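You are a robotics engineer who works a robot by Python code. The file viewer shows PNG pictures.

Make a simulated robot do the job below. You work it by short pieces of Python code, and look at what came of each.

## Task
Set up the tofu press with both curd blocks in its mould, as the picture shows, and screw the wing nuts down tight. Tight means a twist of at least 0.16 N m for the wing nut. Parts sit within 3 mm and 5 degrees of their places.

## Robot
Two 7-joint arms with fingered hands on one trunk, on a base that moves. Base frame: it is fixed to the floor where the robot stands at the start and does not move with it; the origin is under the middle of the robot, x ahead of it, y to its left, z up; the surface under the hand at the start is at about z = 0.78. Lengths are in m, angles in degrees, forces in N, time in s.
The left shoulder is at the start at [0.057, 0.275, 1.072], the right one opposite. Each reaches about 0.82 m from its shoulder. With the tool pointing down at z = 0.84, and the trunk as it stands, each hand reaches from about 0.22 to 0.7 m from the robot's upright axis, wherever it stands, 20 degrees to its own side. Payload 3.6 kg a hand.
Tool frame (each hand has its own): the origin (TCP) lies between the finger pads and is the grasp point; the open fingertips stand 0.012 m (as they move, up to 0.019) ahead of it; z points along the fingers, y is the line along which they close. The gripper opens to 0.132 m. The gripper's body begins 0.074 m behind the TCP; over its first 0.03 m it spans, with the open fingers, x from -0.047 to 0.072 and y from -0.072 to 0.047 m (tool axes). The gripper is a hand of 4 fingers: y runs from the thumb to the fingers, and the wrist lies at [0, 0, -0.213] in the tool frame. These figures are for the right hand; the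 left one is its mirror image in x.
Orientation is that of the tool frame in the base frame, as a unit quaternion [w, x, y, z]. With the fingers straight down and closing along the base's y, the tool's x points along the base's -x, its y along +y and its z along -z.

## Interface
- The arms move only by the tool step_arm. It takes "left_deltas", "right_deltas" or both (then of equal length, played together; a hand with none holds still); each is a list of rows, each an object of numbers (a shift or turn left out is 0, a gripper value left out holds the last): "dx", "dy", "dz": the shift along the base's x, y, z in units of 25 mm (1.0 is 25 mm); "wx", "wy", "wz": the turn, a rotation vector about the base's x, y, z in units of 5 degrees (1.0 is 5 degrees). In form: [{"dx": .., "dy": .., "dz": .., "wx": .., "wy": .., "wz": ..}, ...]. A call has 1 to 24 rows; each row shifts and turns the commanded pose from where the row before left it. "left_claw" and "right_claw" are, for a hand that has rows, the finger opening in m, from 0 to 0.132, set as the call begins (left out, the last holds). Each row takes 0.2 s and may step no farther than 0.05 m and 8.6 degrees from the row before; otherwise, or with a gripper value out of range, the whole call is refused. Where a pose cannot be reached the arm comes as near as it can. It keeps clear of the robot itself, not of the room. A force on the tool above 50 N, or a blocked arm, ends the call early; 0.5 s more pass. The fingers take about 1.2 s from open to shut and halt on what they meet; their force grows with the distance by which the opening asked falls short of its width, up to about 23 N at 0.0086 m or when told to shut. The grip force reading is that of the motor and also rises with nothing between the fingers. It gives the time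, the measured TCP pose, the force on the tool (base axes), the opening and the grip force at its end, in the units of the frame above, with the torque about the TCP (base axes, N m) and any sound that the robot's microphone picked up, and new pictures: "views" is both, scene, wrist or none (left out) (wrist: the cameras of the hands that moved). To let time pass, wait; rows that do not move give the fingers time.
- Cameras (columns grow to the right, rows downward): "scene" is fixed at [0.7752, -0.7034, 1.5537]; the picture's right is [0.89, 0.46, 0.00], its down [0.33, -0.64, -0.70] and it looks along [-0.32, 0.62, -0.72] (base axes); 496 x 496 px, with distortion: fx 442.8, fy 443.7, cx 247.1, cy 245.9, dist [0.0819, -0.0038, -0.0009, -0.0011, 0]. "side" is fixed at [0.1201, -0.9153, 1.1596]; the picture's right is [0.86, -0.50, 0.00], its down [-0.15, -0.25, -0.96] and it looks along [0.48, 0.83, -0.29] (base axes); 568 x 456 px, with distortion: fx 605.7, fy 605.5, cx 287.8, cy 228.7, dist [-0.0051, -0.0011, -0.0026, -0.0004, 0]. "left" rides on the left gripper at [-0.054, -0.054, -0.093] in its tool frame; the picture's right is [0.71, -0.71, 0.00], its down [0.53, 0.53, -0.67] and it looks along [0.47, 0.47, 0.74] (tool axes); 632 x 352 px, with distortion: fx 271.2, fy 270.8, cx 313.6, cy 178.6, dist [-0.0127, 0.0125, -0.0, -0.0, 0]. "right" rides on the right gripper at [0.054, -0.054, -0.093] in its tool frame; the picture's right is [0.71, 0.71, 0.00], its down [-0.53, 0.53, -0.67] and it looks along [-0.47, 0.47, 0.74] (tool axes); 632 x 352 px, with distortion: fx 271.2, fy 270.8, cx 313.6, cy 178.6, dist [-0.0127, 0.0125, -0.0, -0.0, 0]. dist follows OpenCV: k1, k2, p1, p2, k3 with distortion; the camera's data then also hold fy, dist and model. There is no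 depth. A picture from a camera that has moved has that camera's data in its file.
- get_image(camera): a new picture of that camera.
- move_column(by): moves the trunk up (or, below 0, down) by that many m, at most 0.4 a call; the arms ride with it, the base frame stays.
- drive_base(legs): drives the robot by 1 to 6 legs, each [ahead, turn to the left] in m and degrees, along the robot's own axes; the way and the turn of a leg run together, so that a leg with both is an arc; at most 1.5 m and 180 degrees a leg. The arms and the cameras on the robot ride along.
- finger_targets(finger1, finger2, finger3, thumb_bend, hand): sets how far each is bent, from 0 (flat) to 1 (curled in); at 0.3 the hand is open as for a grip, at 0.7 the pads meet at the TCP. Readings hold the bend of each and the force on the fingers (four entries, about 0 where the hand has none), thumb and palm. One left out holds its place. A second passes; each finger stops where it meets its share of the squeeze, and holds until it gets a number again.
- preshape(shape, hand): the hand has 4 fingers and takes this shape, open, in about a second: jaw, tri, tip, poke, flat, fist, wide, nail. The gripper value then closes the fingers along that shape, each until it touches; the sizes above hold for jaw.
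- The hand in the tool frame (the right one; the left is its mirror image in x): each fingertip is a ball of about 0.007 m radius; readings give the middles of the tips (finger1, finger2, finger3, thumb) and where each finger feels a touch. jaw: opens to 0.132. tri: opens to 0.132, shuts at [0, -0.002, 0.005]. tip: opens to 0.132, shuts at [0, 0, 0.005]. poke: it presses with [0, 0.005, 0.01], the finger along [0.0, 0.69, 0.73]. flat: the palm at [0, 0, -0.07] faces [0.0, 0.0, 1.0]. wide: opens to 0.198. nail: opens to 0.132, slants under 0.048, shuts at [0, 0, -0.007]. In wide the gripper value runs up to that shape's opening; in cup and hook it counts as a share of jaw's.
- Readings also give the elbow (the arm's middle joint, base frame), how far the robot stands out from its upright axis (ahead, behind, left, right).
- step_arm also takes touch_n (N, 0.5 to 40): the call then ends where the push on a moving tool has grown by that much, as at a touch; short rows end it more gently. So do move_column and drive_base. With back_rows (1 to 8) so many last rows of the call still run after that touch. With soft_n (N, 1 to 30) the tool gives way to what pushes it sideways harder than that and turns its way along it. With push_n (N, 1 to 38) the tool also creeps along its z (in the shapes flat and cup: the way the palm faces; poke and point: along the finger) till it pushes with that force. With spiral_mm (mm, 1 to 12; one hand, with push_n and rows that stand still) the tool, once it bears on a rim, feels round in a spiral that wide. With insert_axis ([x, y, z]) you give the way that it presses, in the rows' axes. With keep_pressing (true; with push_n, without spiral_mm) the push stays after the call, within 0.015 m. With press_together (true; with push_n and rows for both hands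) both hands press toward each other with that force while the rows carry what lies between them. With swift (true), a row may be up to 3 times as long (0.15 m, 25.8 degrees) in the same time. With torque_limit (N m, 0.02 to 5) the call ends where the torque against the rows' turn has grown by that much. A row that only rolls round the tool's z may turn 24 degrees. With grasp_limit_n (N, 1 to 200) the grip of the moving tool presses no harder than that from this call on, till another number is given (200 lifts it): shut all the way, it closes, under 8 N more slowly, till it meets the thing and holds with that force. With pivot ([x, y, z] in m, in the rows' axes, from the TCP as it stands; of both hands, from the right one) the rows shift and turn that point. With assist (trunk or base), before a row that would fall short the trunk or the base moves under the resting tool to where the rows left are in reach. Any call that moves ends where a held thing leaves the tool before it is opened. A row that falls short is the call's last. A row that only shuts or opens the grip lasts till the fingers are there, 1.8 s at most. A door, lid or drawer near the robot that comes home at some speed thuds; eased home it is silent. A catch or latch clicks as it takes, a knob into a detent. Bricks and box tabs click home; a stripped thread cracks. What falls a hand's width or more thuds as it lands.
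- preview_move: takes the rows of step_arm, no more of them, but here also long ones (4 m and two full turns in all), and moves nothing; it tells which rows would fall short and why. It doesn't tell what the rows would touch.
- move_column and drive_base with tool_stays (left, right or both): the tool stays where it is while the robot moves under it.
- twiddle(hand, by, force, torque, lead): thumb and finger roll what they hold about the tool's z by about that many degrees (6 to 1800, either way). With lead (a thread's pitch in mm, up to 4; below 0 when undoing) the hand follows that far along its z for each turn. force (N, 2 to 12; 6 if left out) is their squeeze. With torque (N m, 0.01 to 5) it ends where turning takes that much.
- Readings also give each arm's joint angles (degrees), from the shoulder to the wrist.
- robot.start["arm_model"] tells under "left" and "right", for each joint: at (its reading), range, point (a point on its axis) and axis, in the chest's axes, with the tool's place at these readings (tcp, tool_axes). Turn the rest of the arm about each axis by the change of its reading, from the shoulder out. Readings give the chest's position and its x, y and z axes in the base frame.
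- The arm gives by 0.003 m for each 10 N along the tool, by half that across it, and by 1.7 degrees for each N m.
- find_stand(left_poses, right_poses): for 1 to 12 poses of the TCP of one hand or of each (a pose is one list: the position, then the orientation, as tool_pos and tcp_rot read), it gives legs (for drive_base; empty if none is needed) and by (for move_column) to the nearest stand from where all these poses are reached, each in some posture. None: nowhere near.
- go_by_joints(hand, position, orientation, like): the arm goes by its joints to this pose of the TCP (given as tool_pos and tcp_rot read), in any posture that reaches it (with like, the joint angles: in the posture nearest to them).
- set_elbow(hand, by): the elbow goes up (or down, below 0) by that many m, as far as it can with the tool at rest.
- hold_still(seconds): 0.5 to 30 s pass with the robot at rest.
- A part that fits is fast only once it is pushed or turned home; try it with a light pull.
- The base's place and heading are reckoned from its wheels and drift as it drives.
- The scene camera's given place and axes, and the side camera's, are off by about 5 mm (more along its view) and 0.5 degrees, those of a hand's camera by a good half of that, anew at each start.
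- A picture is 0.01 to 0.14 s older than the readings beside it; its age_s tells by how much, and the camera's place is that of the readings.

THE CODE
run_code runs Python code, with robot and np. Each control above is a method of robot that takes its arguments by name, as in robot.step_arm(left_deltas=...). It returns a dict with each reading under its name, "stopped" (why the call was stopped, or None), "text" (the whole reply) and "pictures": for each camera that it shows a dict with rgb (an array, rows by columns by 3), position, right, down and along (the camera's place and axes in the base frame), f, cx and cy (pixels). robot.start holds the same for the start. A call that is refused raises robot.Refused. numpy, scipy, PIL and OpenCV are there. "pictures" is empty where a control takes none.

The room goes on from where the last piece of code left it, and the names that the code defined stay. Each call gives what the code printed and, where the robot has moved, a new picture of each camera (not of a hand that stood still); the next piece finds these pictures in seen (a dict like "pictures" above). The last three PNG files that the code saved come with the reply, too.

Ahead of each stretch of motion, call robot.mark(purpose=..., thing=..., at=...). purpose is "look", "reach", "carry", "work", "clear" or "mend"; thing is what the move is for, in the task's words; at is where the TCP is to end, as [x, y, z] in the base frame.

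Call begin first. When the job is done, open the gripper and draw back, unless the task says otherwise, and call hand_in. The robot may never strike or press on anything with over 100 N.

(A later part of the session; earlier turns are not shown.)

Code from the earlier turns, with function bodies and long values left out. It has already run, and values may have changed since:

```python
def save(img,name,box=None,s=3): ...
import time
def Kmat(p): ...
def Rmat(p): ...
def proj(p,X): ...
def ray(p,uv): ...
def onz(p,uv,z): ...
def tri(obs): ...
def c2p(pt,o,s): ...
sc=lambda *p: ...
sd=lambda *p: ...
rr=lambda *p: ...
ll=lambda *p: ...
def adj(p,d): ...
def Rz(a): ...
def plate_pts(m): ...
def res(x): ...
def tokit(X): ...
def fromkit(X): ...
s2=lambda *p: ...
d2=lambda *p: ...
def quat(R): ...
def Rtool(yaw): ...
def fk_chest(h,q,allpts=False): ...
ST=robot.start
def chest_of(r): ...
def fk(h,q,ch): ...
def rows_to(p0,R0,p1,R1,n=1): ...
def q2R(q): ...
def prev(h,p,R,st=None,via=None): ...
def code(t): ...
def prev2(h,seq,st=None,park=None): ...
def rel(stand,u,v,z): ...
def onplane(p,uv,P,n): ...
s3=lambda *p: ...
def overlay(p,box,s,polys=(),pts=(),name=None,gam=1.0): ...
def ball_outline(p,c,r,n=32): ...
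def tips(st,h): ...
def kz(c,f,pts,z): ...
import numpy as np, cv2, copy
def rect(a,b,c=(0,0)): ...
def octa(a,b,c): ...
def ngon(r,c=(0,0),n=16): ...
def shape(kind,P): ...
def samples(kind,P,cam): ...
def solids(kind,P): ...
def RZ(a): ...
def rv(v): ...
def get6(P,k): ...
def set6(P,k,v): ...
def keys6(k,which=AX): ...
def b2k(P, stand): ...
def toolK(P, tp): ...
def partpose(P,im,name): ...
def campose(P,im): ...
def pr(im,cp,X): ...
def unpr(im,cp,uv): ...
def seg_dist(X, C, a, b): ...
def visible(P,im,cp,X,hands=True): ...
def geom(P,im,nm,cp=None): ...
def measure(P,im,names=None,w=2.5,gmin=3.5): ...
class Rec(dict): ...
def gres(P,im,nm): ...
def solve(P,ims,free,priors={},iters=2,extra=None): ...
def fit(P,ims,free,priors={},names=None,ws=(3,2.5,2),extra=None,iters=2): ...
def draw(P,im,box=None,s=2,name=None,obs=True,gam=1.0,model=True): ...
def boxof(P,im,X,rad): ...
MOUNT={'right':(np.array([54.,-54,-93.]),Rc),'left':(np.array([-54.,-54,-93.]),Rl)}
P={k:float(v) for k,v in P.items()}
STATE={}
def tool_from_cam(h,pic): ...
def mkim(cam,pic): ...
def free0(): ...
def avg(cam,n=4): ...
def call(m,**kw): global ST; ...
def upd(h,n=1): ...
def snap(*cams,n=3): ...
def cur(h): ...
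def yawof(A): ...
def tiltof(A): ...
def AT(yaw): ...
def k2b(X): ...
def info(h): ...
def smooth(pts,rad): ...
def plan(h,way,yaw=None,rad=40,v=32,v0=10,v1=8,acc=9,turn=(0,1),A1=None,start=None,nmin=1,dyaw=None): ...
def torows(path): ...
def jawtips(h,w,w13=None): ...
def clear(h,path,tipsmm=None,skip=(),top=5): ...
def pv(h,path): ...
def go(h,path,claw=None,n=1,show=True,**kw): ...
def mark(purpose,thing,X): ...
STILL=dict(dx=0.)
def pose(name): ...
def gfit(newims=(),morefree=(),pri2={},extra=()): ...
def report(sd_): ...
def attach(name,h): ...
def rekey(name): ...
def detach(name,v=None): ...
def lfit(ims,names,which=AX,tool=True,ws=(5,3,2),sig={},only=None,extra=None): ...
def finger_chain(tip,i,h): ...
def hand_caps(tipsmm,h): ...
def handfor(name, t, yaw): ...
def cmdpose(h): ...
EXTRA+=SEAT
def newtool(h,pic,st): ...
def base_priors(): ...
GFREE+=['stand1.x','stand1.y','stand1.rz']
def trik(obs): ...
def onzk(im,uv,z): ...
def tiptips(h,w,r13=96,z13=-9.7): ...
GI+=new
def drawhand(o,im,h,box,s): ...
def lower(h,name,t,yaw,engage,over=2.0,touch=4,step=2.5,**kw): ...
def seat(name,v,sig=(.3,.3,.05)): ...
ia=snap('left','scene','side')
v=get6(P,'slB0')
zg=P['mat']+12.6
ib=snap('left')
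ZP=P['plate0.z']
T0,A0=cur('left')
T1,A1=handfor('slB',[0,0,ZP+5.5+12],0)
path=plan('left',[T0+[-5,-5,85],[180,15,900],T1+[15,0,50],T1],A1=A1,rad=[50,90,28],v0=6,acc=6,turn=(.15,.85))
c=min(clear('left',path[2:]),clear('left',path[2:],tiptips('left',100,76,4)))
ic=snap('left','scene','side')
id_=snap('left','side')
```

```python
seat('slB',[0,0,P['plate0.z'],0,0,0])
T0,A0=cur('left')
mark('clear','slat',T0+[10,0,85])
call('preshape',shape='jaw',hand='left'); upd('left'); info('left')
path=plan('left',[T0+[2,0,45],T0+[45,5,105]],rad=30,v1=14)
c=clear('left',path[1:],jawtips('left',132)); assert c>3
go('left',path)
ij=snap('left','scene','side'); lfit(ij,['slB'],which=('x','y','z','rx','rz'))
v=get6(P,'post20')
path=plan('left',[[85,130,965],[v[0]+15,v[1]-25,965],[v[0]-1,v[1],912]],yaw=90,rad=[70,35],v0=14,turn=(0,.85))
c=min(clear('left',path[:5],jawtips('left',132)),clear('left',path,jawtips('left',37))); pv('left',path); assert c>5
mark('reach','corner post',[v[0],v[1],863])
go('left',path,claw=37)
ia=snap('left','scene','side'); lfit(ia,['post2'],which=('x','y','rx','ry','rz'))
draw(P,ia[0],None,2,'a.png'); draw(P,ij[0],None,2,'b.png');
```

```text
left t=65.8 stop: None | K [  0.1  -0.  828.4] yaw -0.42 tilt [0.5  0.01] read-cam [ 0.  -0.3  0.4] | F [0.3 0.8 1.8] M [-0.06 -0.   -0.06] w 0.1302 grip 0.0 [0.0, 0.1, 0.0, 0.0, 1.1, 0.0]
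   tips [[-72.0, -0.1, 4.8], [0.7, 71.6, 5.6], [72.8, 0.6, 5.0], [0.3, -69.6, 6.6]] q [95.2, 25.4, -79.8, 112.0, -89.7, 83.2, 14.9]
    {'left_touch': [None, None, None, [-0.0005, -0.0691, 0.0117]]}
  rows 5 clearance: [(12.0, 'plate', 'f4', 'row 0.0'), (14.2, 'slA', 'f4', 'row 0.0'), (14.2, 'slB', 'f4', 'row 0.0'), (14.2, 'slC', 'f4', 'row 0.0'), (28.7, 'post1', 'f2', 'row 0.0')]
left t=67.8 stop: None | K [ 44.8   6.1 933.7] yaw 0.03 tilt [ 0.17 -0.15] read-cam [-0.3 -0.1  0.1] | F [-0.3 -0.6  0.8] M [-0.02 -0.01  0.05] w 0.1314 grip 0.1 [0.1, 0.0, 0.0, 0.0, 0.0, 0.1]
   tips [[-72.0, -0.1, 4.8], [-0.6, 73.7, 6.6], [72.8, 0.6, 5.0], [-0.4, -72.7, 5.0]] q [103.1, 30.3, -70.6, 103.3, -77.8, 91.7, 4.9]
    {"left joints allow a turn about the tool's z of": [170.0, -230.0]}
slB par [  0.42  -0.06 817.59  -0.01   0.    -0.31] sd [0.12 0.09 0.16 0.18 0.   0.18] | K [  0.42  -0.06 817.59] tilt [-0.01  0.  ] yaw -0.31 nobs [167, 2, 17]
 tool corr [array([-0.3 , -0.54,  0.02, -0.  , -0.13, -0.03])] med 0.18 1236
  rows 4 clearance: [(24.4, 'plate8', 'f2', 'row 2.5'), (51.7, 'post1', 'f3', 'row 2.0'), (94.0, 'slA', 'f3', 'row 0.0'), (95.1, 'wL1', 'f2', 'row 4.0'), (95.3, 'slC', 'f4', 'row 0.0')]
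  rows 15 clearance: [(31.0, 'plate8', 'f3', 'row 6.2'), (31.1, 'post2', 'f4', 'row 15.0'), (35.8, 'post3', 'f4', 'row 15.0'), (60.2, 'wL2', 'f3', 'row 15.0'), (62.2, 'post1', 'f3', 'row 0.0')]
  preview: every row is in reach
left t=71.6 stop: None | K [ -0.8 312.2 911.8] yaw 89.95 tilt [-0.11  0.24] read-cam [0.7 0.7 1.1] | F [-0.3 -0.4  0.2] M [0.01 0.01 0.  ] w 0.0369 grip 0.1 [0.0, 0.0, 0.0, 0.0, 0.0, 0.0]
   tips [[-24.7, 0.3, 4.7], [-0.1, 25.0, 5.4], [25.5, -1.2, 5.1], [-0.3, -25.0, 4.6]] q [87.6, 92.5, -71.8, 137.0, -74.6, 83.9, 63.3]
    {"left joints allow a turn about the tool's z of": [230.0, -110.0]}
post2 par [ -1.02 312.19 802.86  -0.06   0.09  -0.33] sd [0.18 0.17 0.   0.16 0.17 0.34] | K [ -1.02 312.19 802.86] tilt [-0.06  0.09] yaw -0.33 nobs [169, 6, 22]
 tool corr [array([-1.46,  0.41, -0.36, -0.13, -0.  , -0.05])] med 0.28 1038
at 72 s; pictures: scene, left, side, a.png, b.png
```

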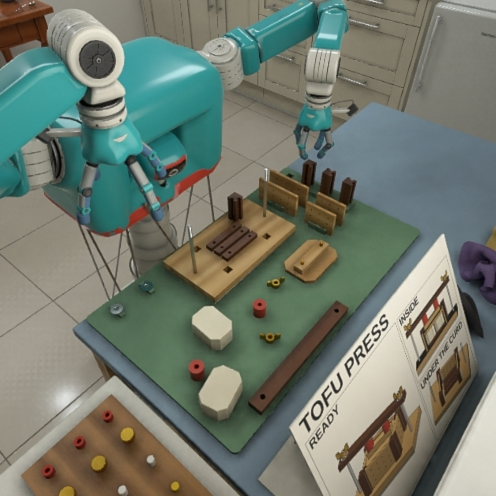

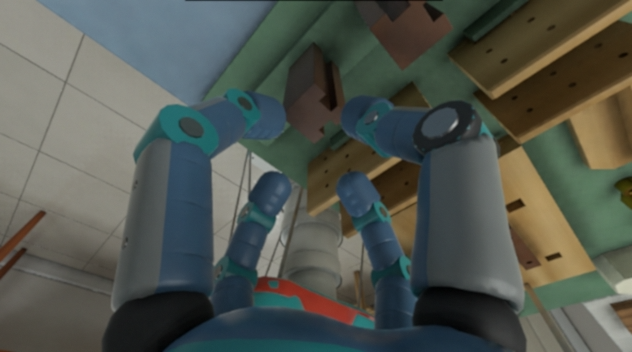

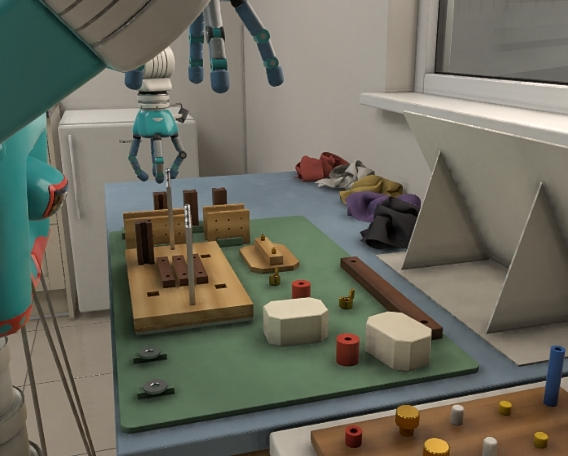

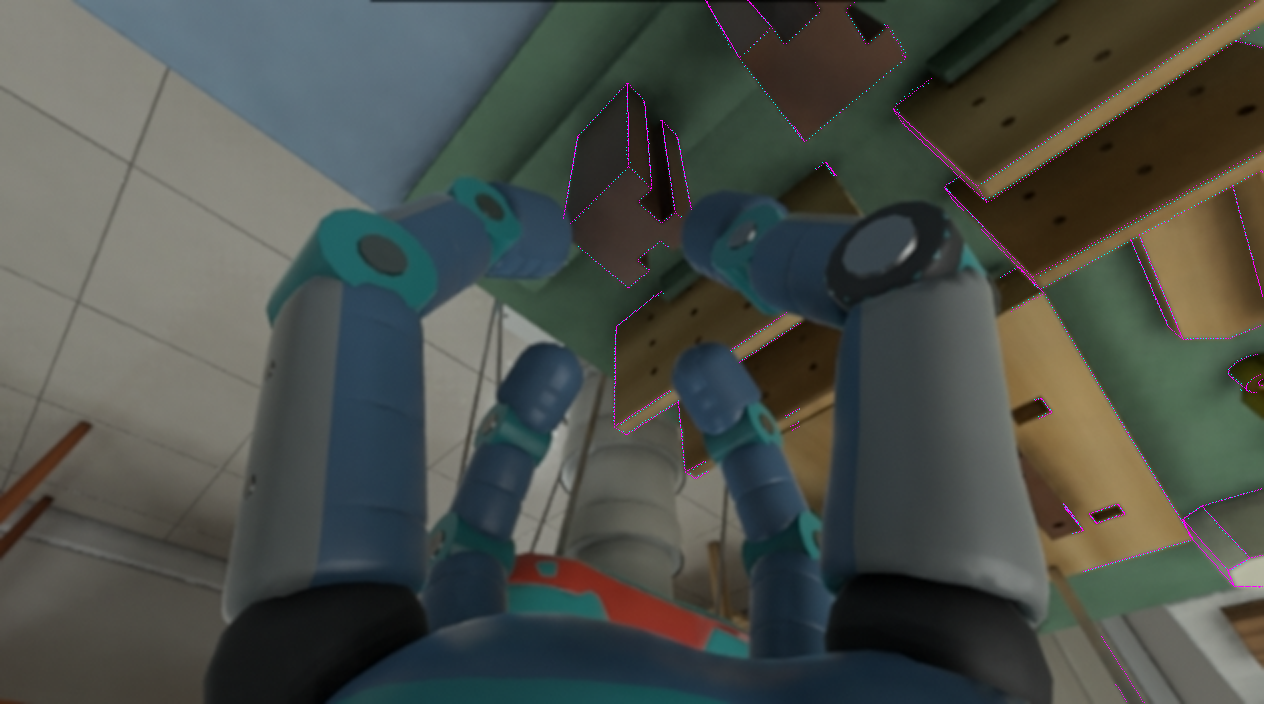

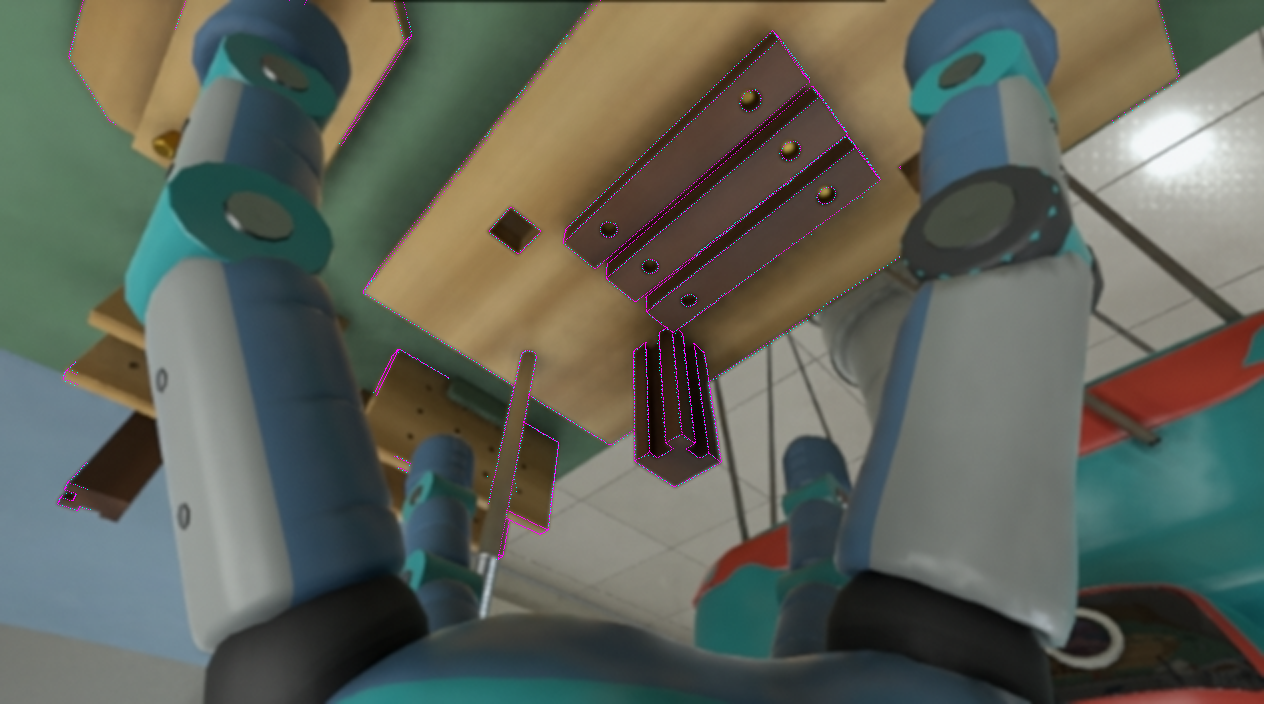

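```python
def tie(name,fx,sig=(.4,.4,.1)):
    k=STATE[name][0]; GFREE.extend(keys6(k,('x','y','z','rz')))
    EXTRA.append(lambda P,k=k:(np.array([P[k+'.x'],P[k+'.y'],P[k+'.z']])-fx(P))/np.array(sig))
tie('slC',lambda P:np.array([P['da'],0,P['plate0.z']])); tie('slA',lambda P:np.array([-P['da'],0,P['plate0.z']])); tie('slB',lambda P:np.array([0,0,P['plate0.z']]))
for k in ('post20',STATE['slB'][0]): P[k+'.rx']=P[k+'.ry']=0.
new=[ia[0],ij[0]]; GI+=new
t=time.time(); sd_,med,n=gfit(new); print(time.time()-t,med,n); report(sd_)
for im in GI:
    if im['cam'] in MOUNT: tp=im['tool'][im['cam']]; print(tp['key'],toolK(P,tp)[0].round(0),get6(P,tp['key']).round(2))
v=get6(P,'post20'); print(v,cur('left')[0]); ztop=v[2]+P['po_h']
for dz in (9,12):
    path=plan('left',[[v[0]-1,v[1],ztop-dz]],yaw=90,v=20,v1=5); clear('left',path)
```

```text
30.287550449371338 0.18057461932988708 14703
pl_a=80.07 pl_b=145.00 pl_t=20.04 sk=7.99 sa=48.94 sb=68.87 da=24.78 db=35.05 dr=2.67 dh=5.23 st=121.90 st_r=3.84 st_h=140.61 po_a=12.83 po_g=4.44 po_d=4.83 po_h=69.49 wl=60.35 ws=40.40 wt=3.51 wh=66.60 sl_a=9.00 sl_b=53.00 sl_h=11.36 sl_r=3.43 cu_a=39.63 cu_b=28.59 cu_c=12.72 cu_h=38.69 fo_a=42.64 fo_b=62.78 fo_c=15.81 fo_t=9.37 fo_ra=11.83 fo_rb=53.98 fo_rh=16.19 fo_p=38.04 fo_pr=3.64 fo_ph=8.97 re_r=13.67 re_i=4.06 re_h=29.36 ba_a=14.80 ba_b=145.01 ba_h=15.40 ba_r=4.74 wa_r=12.92 wa_i=4.40 wa_h=2.50 nu_r=9.01 nu_i=4.03 nu_h=11.09 mat=789.47 plate0.z=817.05 stand0.x=418.16 stand0.y=-67.12 stand0.rz=-13.58 stand1.x=418.65 stand1.y=-65.25 stand1.rz=-13.21
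sd mat=0.91 sb=0.10 stand0.x=0.51 stand0.y=0.50 stand0.rz=0.07 stand1.x=0.38 stand1.y=0.37 stand1.rz=0.07
scene [ 6.84 -1.82  6.4  -0.   -0.18 -0.25]
side [-0.76  2.96  0.36  0.11  0.01 -0.25]
left [ 1.55  1.55  1.18  0.28 -0.08 -0.28]
right [-2.34  3.32 -0.8  -0.27  0.01 -0.12]
tool2 [ -37. -197. 1128.] [-0.05 -0.21  0.41 -0.03  0.03  0.01]
tool1 [ -36.  129. 1102.] [-0.17  0.03  0.53  0.03  0.02  0.01]
tool4 [-61. 308. 917.] [ 0.48 -0.11 -0.5  -0.01 -0.   -0.04]
tool8 [-62. 309. 856.] [-0.35 -0.29 -0.65 -0.08  0.01 -0.01]
tool10 [-48.  71. 911.] [-0.05  0.81  0.29 -0.02  0.01  0.04]
tool20 [-54.  67. 993.] [ 0.07 -0.21 -0.32 -0.02 -0.01 -0.  ]
tool23 [ 56.  11. 993.] [ 0.18  0.15  0.17  0.03 -0.02  0.06]
tool24 [  12. -250. 1126.] [ 0.28  0.45 -0.35 -0.01 -0.   -0.02]
tool27 [271. 107. 852.] [-0.03 -0.31  0.56  0.    0.07 -0.05]
tool60 [ -2. 312. 912.] [-0.33  0.05 -0.14 -0.08  0.   -0.01]
tool58 [ 44.   5. 934.] [-0.1  -0.38 -0.08  0.03 -0.1  -0.01]
[ -1.0953 311.9184 803.0213   0.       0.       0.0513] [ -1.9888 311.5415 911.6771]
  rows 4 clearance: [(0.4, 'post3', 'f4', 'row 4.0'), (3.7, 'post2', 'f4', 'row 4.0'), (24.0, 'wL2', 'f3', 'row 4.0'), (49.8, 'racks', 'f2', 'row 4.0'), (55.9, 'post4', 'f4', 'row 4.0')]
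  rows 4 clearance: [(-0.7, 'post3', 'f4', 'row 4.0'), (3.7, 'post2', 'f4', 'row 4.0'), (22.7, 'wL2', 'f3', 'row 4.0'), (46.8, 'racks', 'f2', 'row 4.0'), (54.8, 'post4', 'f4', 'row 4.0')]
at 72 s; pictures: none, as the robot has not moved
```

```python
def pick_post(name,yaw,off,w=33,dz=8):
    v=get6(P,STATE[name][0]); ztop=v[2]+P['po_h']
    path=plan('left',[[v[0]+off,v[1],ztop+14],[v[0]+off,v[1],ztop-dz]],yaw=yaw,rad=5,v=18,v1=4,turn=(0,.5)); c=clear('left',path,jawtips('left',w)); assert c>1
    go('left',path,claw=w)
    go('left',[STILL],claw=0,grasp_limit_n=12)
    attach(name,'left'); ib=snap('left'); lfit(ib,[name],ws=(7,4,2)); assert ST['left_grip_force']>8
    return ib
ib=pick_post('post2',90,-1.3)
ZP=P['plate0.z']; T0,A0=cur('left')
T1,A1=handfor('post2',[P['sa'],P['sb'],ZP+13+12],-90)
path=plan('left',[T0+[0,0,88],[70,200,T0[2]+88],T1+[8,10,42],T1],A1=A1,rad=[28,60,25],v0=5,acc=6,turn=(.13,.88))
c=clear('left',path[3:]); pv('left',path); assert c>4
mark('carry','corner post',handfor('post2',[P['sa'],P['sb'],ZP],-90)[0])
go('left',path)
rekey('post2'); ic=snap('left','scene','side'); lfit(ic,['post2'])
draw(P,ic[0],(80,0,560,260),3,'a.png'); draw(P,ic[2],boxof(P,ic[2],[49,68,860],70),10,'c.png');
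```

```text
rows 4 clearance: [(1.9, 'post2', 'f4', 'row 3.0'), (2.4, 'post3', 'f4', 'row 4.0'), (26.0, 'wL2', 'f3', 'row 4.0'), (51.2, 'racks', 'f2', 'row 4.0'), (57.8, 'post4', 'f4', 'row 4.0')]
left t=72.7 stop: None | K [ -2.6 311.6 865.6] yaw 90.00 tilt [-0.17  0.33] read-cam [0.1 0.1 0.3] | F [ 0.2  0.5 -0.1] M [0.01 0.02 0.  ] w 0.0336 grip 0.0 [0.0, 0.0, 0.0, 0.1, 0.1, 0.0]
   tips [[-22.3, -0.6, 5.2], [-0.5, 23.7, 5.9], [23.0, -0.4, 4.6], [-0.1, -22.9, 4.5]] q [81.3, 90.5, -74.9, 138.3, -83.1, 78.9, 65.2]
    {"left joints allow a turn about the tool's z of": [230.0, -100.0]}
left t=73.8 stop: None | K [ -2.6 312.1 864.2] yaw 89.96 tilt [-0.1   0.22] read-cam [-0.5  0.4 -0.5] | F [-0.3  0.7 -0.3] M [ 0.05  0.   -0.04] w 0.0217 grip 12.1 [9.6, 9.3, 13.3, 0.0, 8.2, 0.0]
   tips [[-16.8, 0.0, 5.2], [0.3, 15.2, 4.7], [13.1, -0.7, 3.4], [-0.6, -14.2, 3.0]] q [81.2, 90.6, -74.9, 138.5, -83.2, 78.8, 65.2]
    {'left_mean force': [0.23, -0.02, 0.34], 'left_touch': [[-0.0137, 0.0004, 0.0055], [-0.0006, 0.0122, 0.0044], [0.0125, 0.0015, 0.0038], [-0.0006, -0.0118, 0.0026]], 'right_mean force': [0.09, -0.38, -0.1], "left joints allow a turn about the tool's z of": [230.0, -100.0]}
post2 par [ -0.22  -2.49 -60.33  -1.09   0.48 -91.78] sd [0.14 0.13 0.24 0.11 0.11 0.24] | K [ -0.77 311.14 803.38] tilt [-0.71 -0.89] yaw -1.78 nobs [176]
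 tool corr [array([-0.46, -0.47, -0.52, -0.14, -0.02,  0.03])] med 0.21 790
  rows 15 clearance: [(9.0, 'slC', 'post2', 'row 15.0'), (11.0, 'plate', 'post2', 'row 15.0'), (17.3, 'post3', 'post2', 'row 3.2'), (20.5, 'wS1', 'post2', 'row 7.2'), (21.2, 'wL1', 'post2', 'row 7.0')]
  preview: every row is in reach
left t=77.9 stop: None | K [ 48.8  70.9 903.6] yaw 1.95 tilt [ 0.8  -0.44] read-cam [-0.2 -0.1  0.3] | F [-0.2 -0.8 -0.4] M [0.01 0.01 0.  ] w 0.0214 grip 11.7 [11.8, 11.3, 17.0, 0.0, 11.0, 0.0]
   tips [[-15.6, 0.3, 5.2], [0.0, 16.6, 3.7], [12.2, -0.2, 4.1], [-0.6, -14.2, 3.0]] q [97.4, 40.9, -72.7, 113.4, -81.0, 89.4, 4.5]
    {'left_touch': [[-0.013, 0.0004, 0.0037], [0.0004, 0.0119, 0.0042], [0.0104, 0.0014, 0.0041], [-0.001, -0.0126, 0.0041]], "left joints allow a turn about the tool's z of": [170.0, -170.0]}
post2 par [ -0.49  -2.35 -60.21  -1.23   0.51 -92.07] sd [0.1  0.12 0.19 0.12 0.11 0.24] | K [ 48.87  69.63 842.78] tilt [-0.48 -0.04] yaw -90.14 nobs [162, 15, 56]
 tool corr [array([-0.11,  0.27, -0.55, -0.04, -0.07, -0.02])] med 0.18 1590
at 78 s; pictures: scene, left, side, a.png, c.png
```

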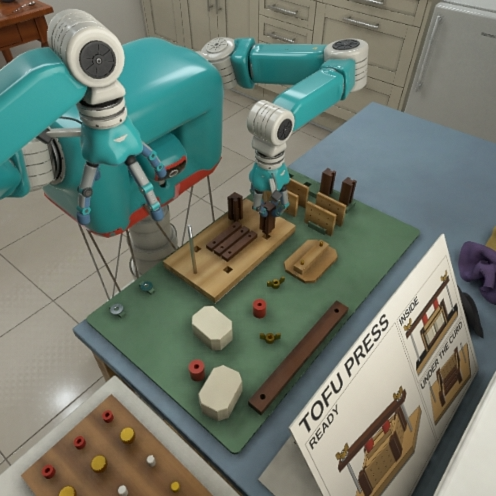

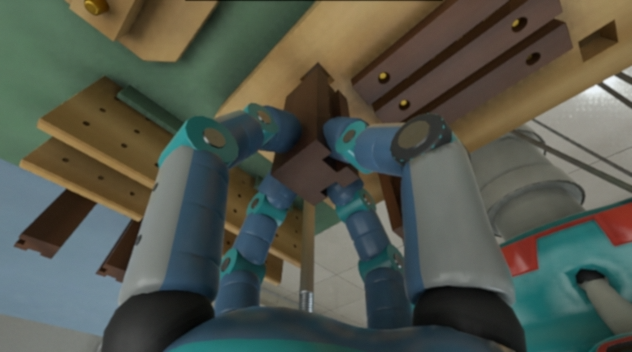

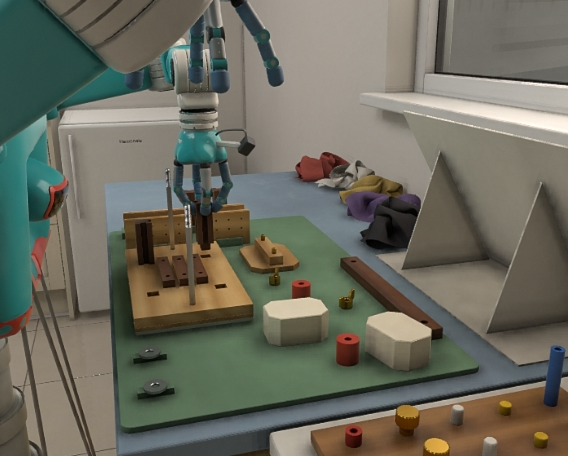

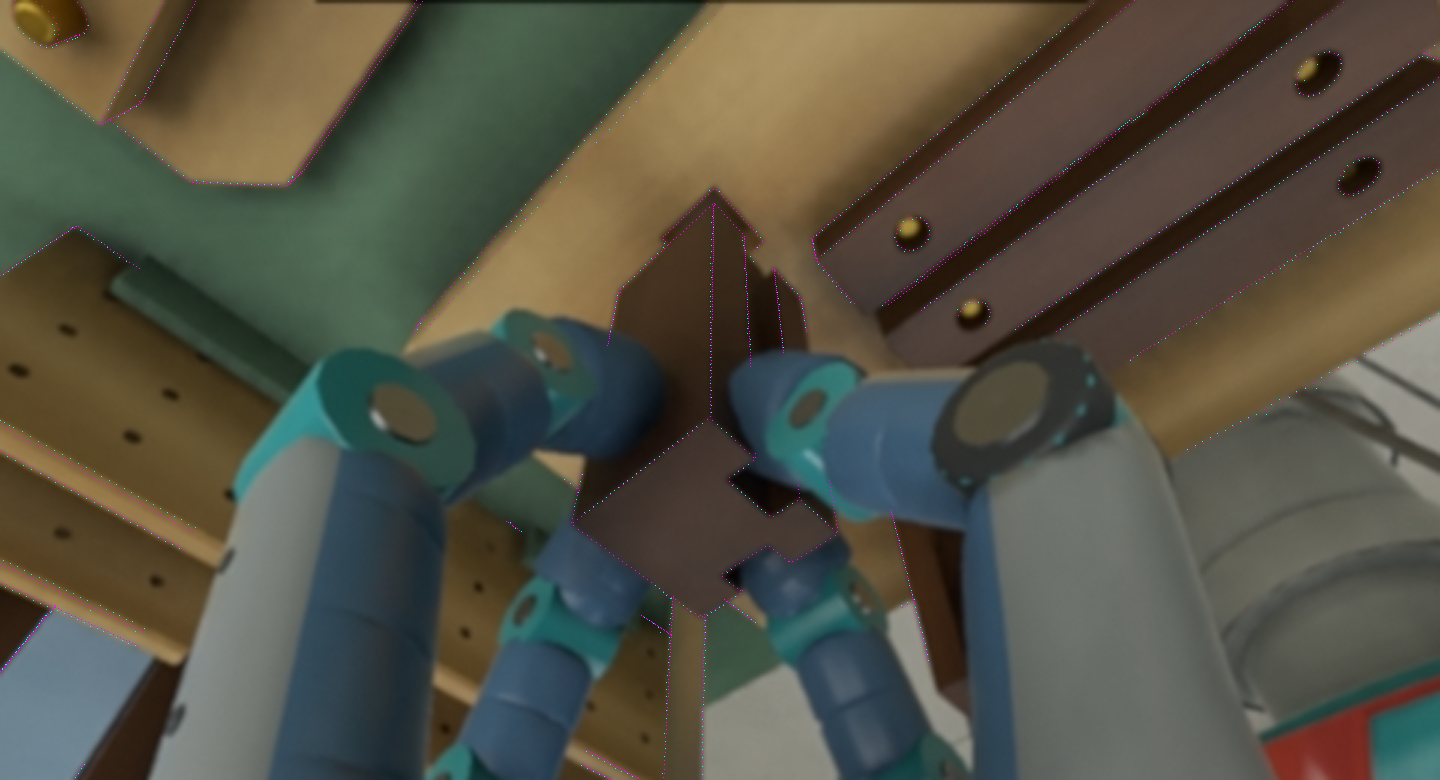

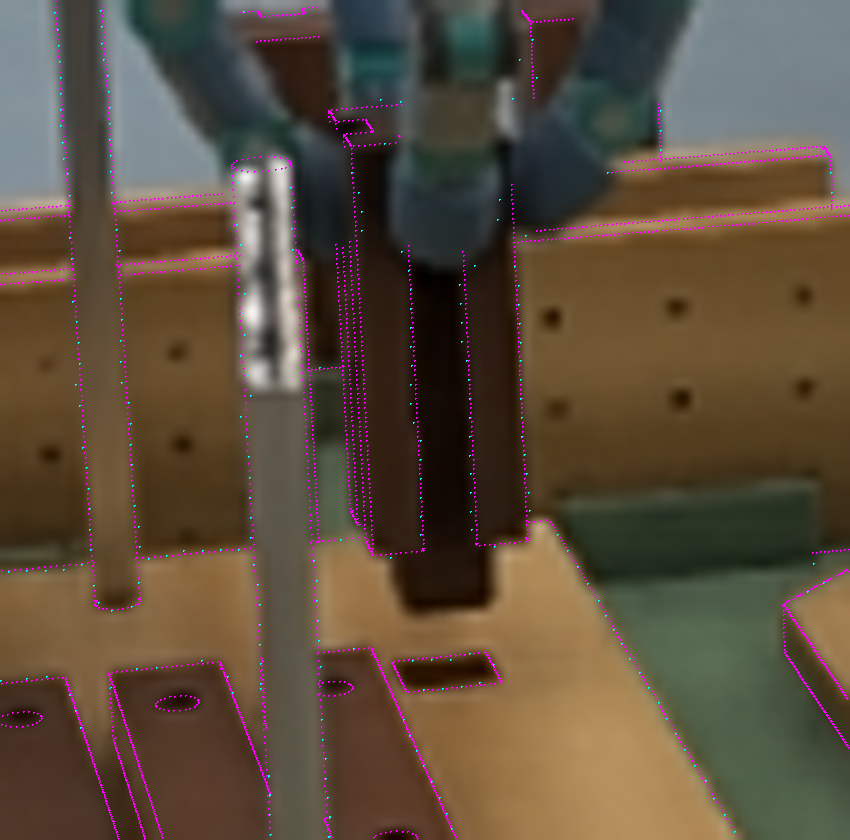

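```python
r=lower('left','post2',[P['sa'],P['sb'],ZP],-90,13,over=4,touch=6,step=3)
rekey('post2'); id_=snap('left','side','scene'); lfit(id_,['post2'])
draw(P,id_[1],boxof(P,id_[1],[49,68,850],60),12,'c.png');
```

```text
left t=80.6 stop: stopped in row 10 (left hand): the force on the tool changed by as much as was asked; the commanded pose now lies on the row's line, as far along as the tool got | K [ 49.8  69.4 877.4] yaw 1.94 tilt [ 1.02 -0.82] read-cam [-0.4  0.1  0.7] | F [0.3 0.2 2.8] M [-0.01 -0.02  0.04] w 0.0215 grip 11.7 [12.7, 11.9, 17.7, 0.0, 11.0, 0.1]
   tips [[-16.4, 0.2, 3.6], [0.0, 16.6, 3.7], [13.2, 0.7, 3.5], [-0.6, -14.2, 3.0]] q [95.2, 39.6, -74.9, 113.7, -84.5, 87.8, 5.3]
    {'left_touch': [[-0.0127, -0.0005, 0.0045], [0.0002, 0.0125, 0.0043], [0.0113, 0.001, 0.004], [-0.0003, -0.0122, 0.0048]], "left joints allow a turn about the tool's z of": [170.0, -170.0], 'stopped in row 10 (left hand)': "the force on the tool changed by as much as was asked; the commanded pose now lies on the row's line, as far along as the tool got"}
post2 par [ -0.95  -2.   -59.91  -0.89   0.9  -92.03] sd [0.1  0.11 0.16 0.1  0.1  0.22] | K [ 49.42  68.71 817.42] tilt [0.11 0.03] yaw -90.05 nobs [174, 58, 13]
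 tool corr [array([-0.34,  0.31, -0.06,  0.02, -0.02,  0.04])] med 0.17 1784
at 81 s; pictures: scene, left, side, c.png
```

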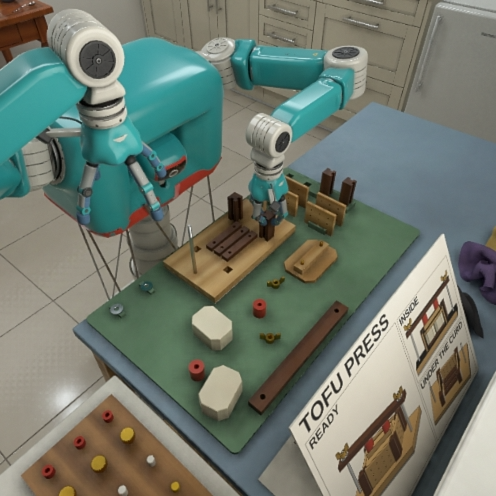

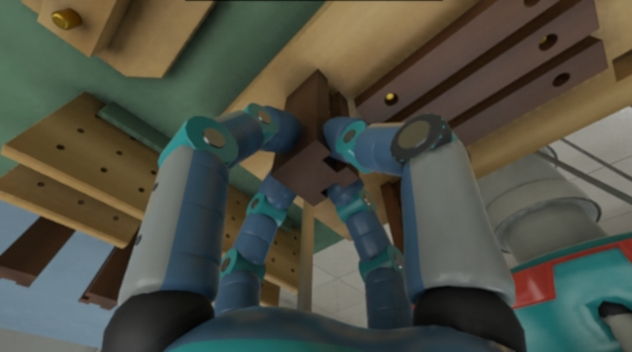

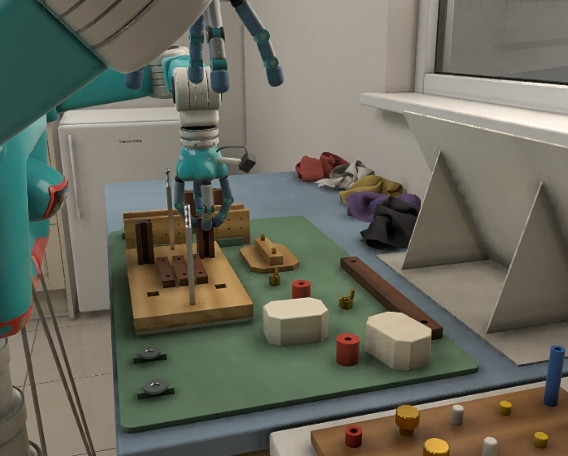

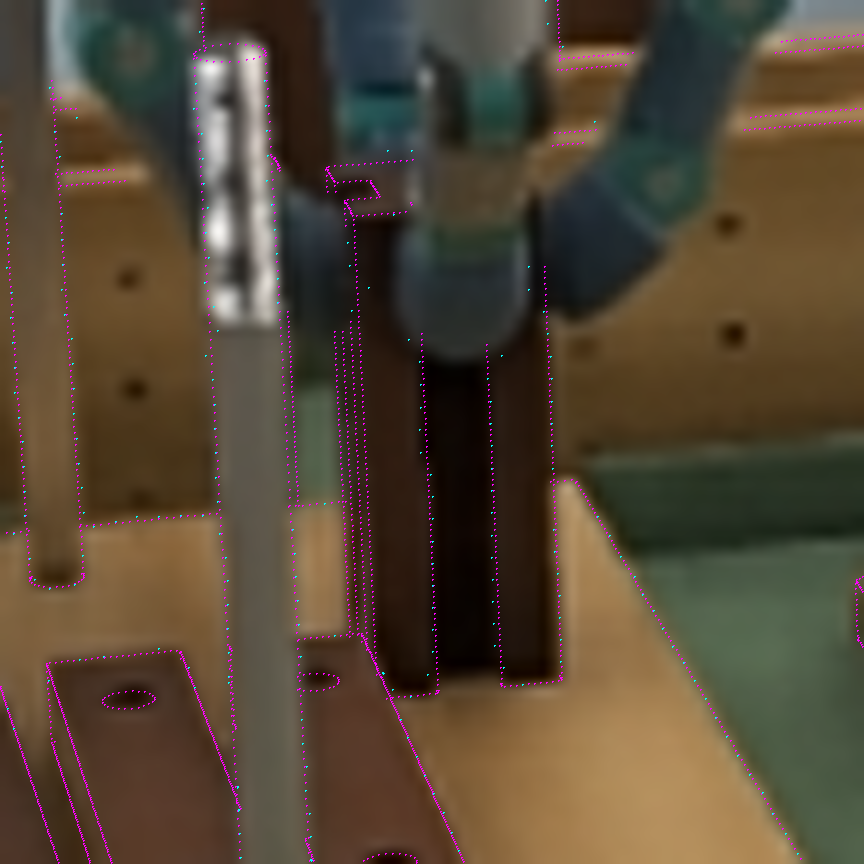

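```python
seat('post2',[P['sa'],P['sb'],P['plate0.z'],0,0,-90])
T0,A0=cur('left'); v=get6(P,'post40'); print(cmdpose('left')-T0)
path=plan('left',[T0+[0,0,50],[100,180,935],[v[0],v[1]-10,932],[v[0]+1,v[1],905]],yaw=0,rad=[22,60,20],v0=9,turn=(.15,.85))
c=clear('left',path,jawtips('left',39)); assert c>3
mark('reach','corner post',[v[0],v[1],864])
go('left',[STILL]+torows(path),claw=39)
ia=snap('left','scene','side'); lfit(ia,['post4'],which=('x','y','rz')); lfit(ia[1:],['post2'],which=('x','y','z','rx','ry'),tool=False)
draw(P,ia[0],None,2,'a.png');
```

```text
[-1.3697 -0.0131 -0.19  ]
  rows 12 clearance: [(5.3, 'post2', 'f4', 'row 0.0'), (11.3, 'plate8', 'f3', 'row 3.8'), (24.7, 'post4', 'f3', 'row 12.0'), (29.2, 'post3', 'f3', 'row 12.0'), (34.1, 'post1', 'f3', 'row 0.0')]
left t=84.6 stop: None | K [119.5 312.5 905.7] yaw -0.07 tilt [0.11 0.26] read-cam [-0.  -0.1 -0.2] | F [0.5 0.  0.1] M [-0.01  0.02 -0.02] w 0.0393 grip 0.1 [0.0, 0.0, 0.1, 0.0, 0.0, 0.1]
   tips [[-26.0, -0.1, 4.8], [0.1, 25.9, 5.0], [26.1, -0.2, 5.0], [0.7, -26.2, 5.5]] q [82.2, 75.8, -67.3, 109.7, -80.9, 90.5, -38.0]
    {"left joints allow a turn about the tool's z of": [130.0, -210.0]}
post4 par [118.98 311.92 803.     0.     0.    90.31] sd [0.09 0.09 0.   0.   0.   0.33] | K [118.98 311.92 803.  ] tilt [-0.  0.] yaw 90.31 nobs [165, 16, 7]
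 tool corr [array([ 0.23,  0.48, -0.46, -0.09, -0.05,  0.01])] med 0.25 787
post2 par [ 49.17  69.21 817.39   0.34  -0.2  -90.  ] sd [0.22 0.63 0.25 0.73 0.31 0.  ] | K [ 49.17  69.21 817.39] tilt [ 0.34 -0.2 ] yaw -90.00 nobs [23, 70]
at 85 s; pictures: scene, left, side, a.png
```

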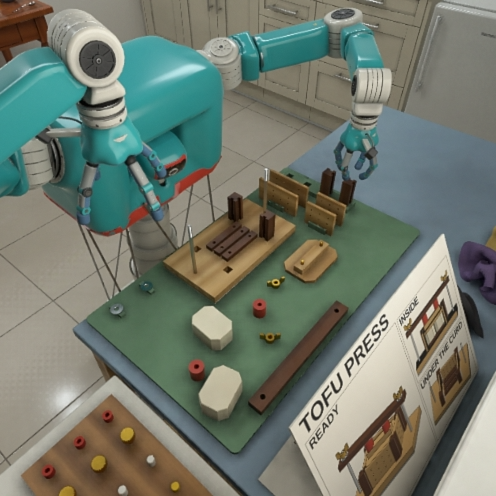

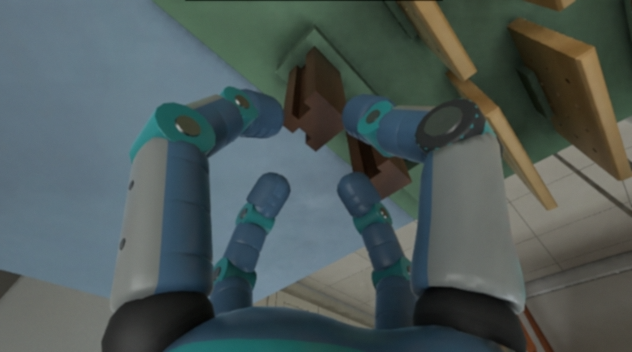

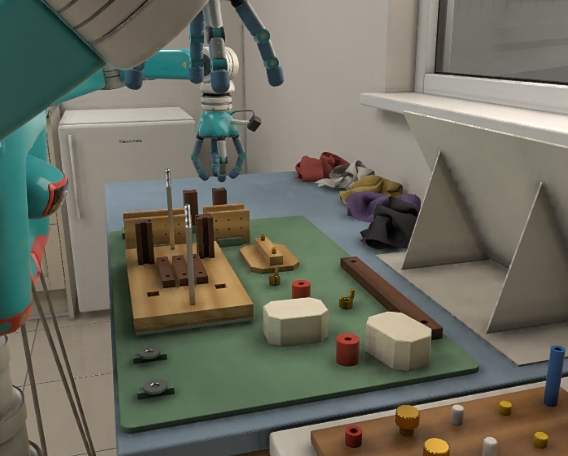

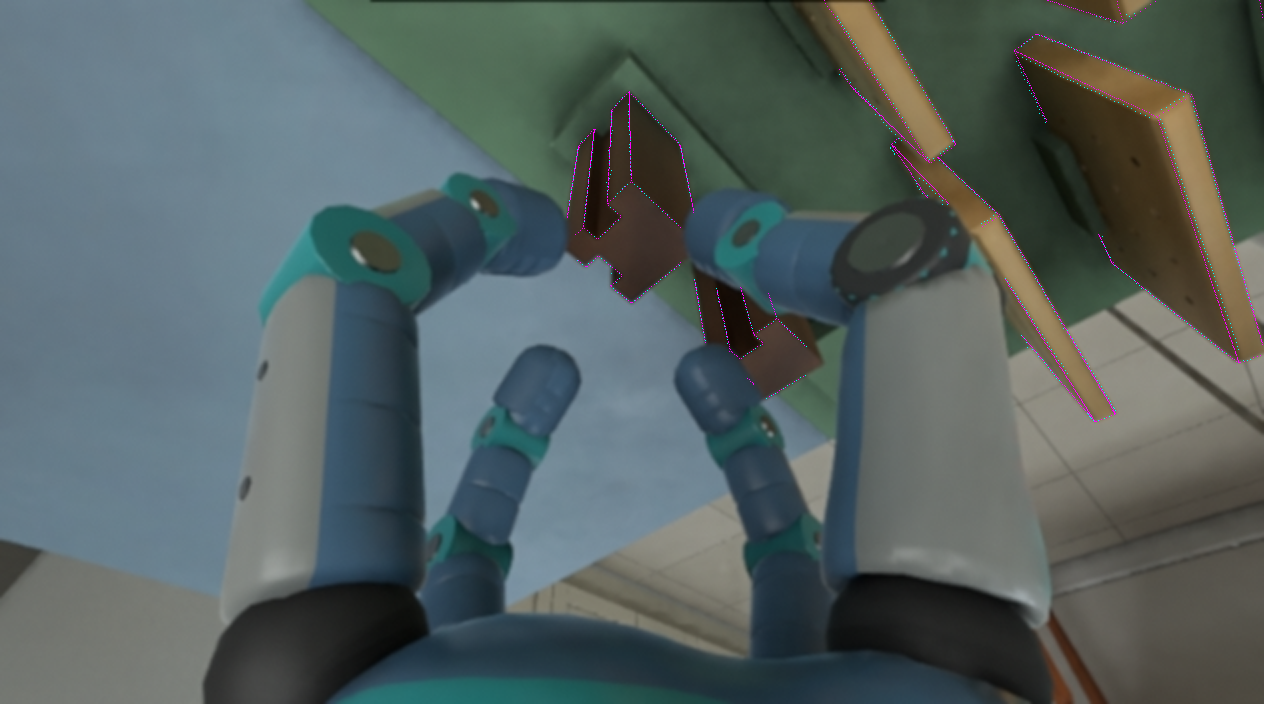

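```python
ib=pick_post('post4',0,+0.8)
ZP=P['plate0.z']; T0,A0=cur('left')
T1,A1=handfor('post4',[P['sa'],-P['sb'],ZP+13+12],180)
path=plan('left',[T0+[0,0,88],[105,60,T0[2]+88],T1+[10,12,40],T1],A1=A1,rad=[28,80,25],v0=5,acc=6,turn=(.13,.88))
c=clear('left',path[3:]); pv('left',path); assert c>4
mark('carry','corner post',handfor('post4',[P['sa'],-P['sb'],ZP],180)[0])
go('left',path)
rekey('post4'); ic=snap('left','scene','side'); lfit(ic,['post4'])
draw(P,ic[0],(80,0,560,260),3,'a.png'); draw(P,ic[2],boxof(P,ic[2],[49,-68,860],70),10,'c.png');
```

```text
rows 4 clearance: [(2.1, 'post3', 'f3', 'row 4.0'), (2.4, 'post4', 'f3', 'row 2.8'), (25.8, 'wS2', 'f4', 'row 4.0'), (51.2, 'racks', 'f3', 'row 4.0'), (60.4, 'wL2', 'f3', 'row 4.0')]
left t=85.8 stop: None | K [119.4 310.3 864.1] yaw -0.05 tilt [0.  0.2] read-cam [-0.7  0.   1.1] | F [ 0.3 -0.1 -0.6] M [ 0.01 -0.03  0.02] w 0.0335 grip 0.0 [0.0, 0.0, 0.0, 0.0, 0.0, 0.0]
   tips [[-22.1, -0.8, 5.8], [-0.1, 23.2, 5.3], [23.2, 0.1, 6.0], [-0.4, -23.1, 5.3]] q [78.0, 74.3, -69.0, 110.5, -85.1, 86.3, -37.2]
    {"left joints allow a turn about the tool's z of": [130.0, -210.0]}
left t=86.9 stop: None | K [119.2 310.5 864.2] yaw -0.04 tilt [0.01 0.22] read-cam [-0.7 -0.   1.1] | F [-0.1 -0.8 -0.3] M [-0.05  0.04  0.02] w 0.0187 grip 11.6 [14.6, 13.0, 11.1, 0.0, 11.1, 0.0]
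   tips [[-12.7, -0.1, 3.5], [-0.3, 12.3, 4.4], [17.4, 0.5, 4.8], [-0.6, -17.0, 4.8]] q [78.0, 74.4, -69.0, 110.5, -85.1, 86.3, -37.2]
    {'left_mean force': [-0.34, -0.14, 0.23], 'left_touch': [[-0.012, -0.0008, 0.0048], [0.0007, 0.0126, 0.0024], [0.0126, -0.0001, 0.0047], [-0.0004, -0.0135, 0.0045]], 'right_mean force': [0.33, 0.13, 0.09], "left joints allow a turn about the tool's z of": [130.0, -210.0]}
post4 par [  0.53   1.18 -59.72   1.18   0.23  90.2 ] sd [0.12 0.13 0.22 0.11 0.1  0.23] | K [120.21 312.31 804.38] tilt [1.1  0.41] yaw 90.19 nobs [171]
 tool corr [array([ 0.64,  0.71, -0.07, -0.08, -0.04,  0.04])] med 0.28 738
  rows 16 clearance: [(8.3, 'slC', 'post4', 'row 16.0'), (11.0, 'plate', 'post4', 'row 16.0'), (17.6, 'post2', 'post4', 'row 10.5'), (22.2, 'wS1', 'post4', 'row 4.8'), (22.2, 'wS2', 'post4', 'row 3.2')]
  preview: every row is in reach
left t=91.2 stop: None | K [ 46.9 -70.1 901.4] yaw 89.94 tilt [ 0.32 -0.68] read-cam [-0.2 -0.1  0.7] | F [ 0.1 -0.5 -1.3] M [ 0.    0.   -0.03] w 0.0186 grip 12.4 [15.6, 15.2, 13.0, 0.0, 12.9, 0.0]
   tips [[-12.7, -0.1, 3.5], [-0.3, 12.3, 4.4], [16.3, -0.6, 5.0], [-0.4, -15.9, 5.0]] q [108.0, 17.2, -78.7, 89.6, -77.8, 84.2, 93.3]
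    {'left_touch': [[-0.0125, -0.0026, 0.0043], [0.0008, 0.0118, 0.0036], [0.0124, -0.0006, 0.0049], [-0.0003, -0.013, 0.0051]], "left joints allow a turn about the tool's z of": [260.0, -80.0]}
post4 par [  0.25   1.2  -59.87   1.04   0.69  89.96] sd [0.12 0.11 0.12 0.1  0.11 0.21] | K [ 47.2  -70.49 841.29] tilt [-0.4   0.37] yaw 179.72 nobs [171, 40, 36]
 tool corr [array([ 0.8 , -0.9 , -0.22, -0.03,  0.01, -0.17])] med 0.17 1397
at 91 s; pictures: scene, left, side, a.png, c.png
```

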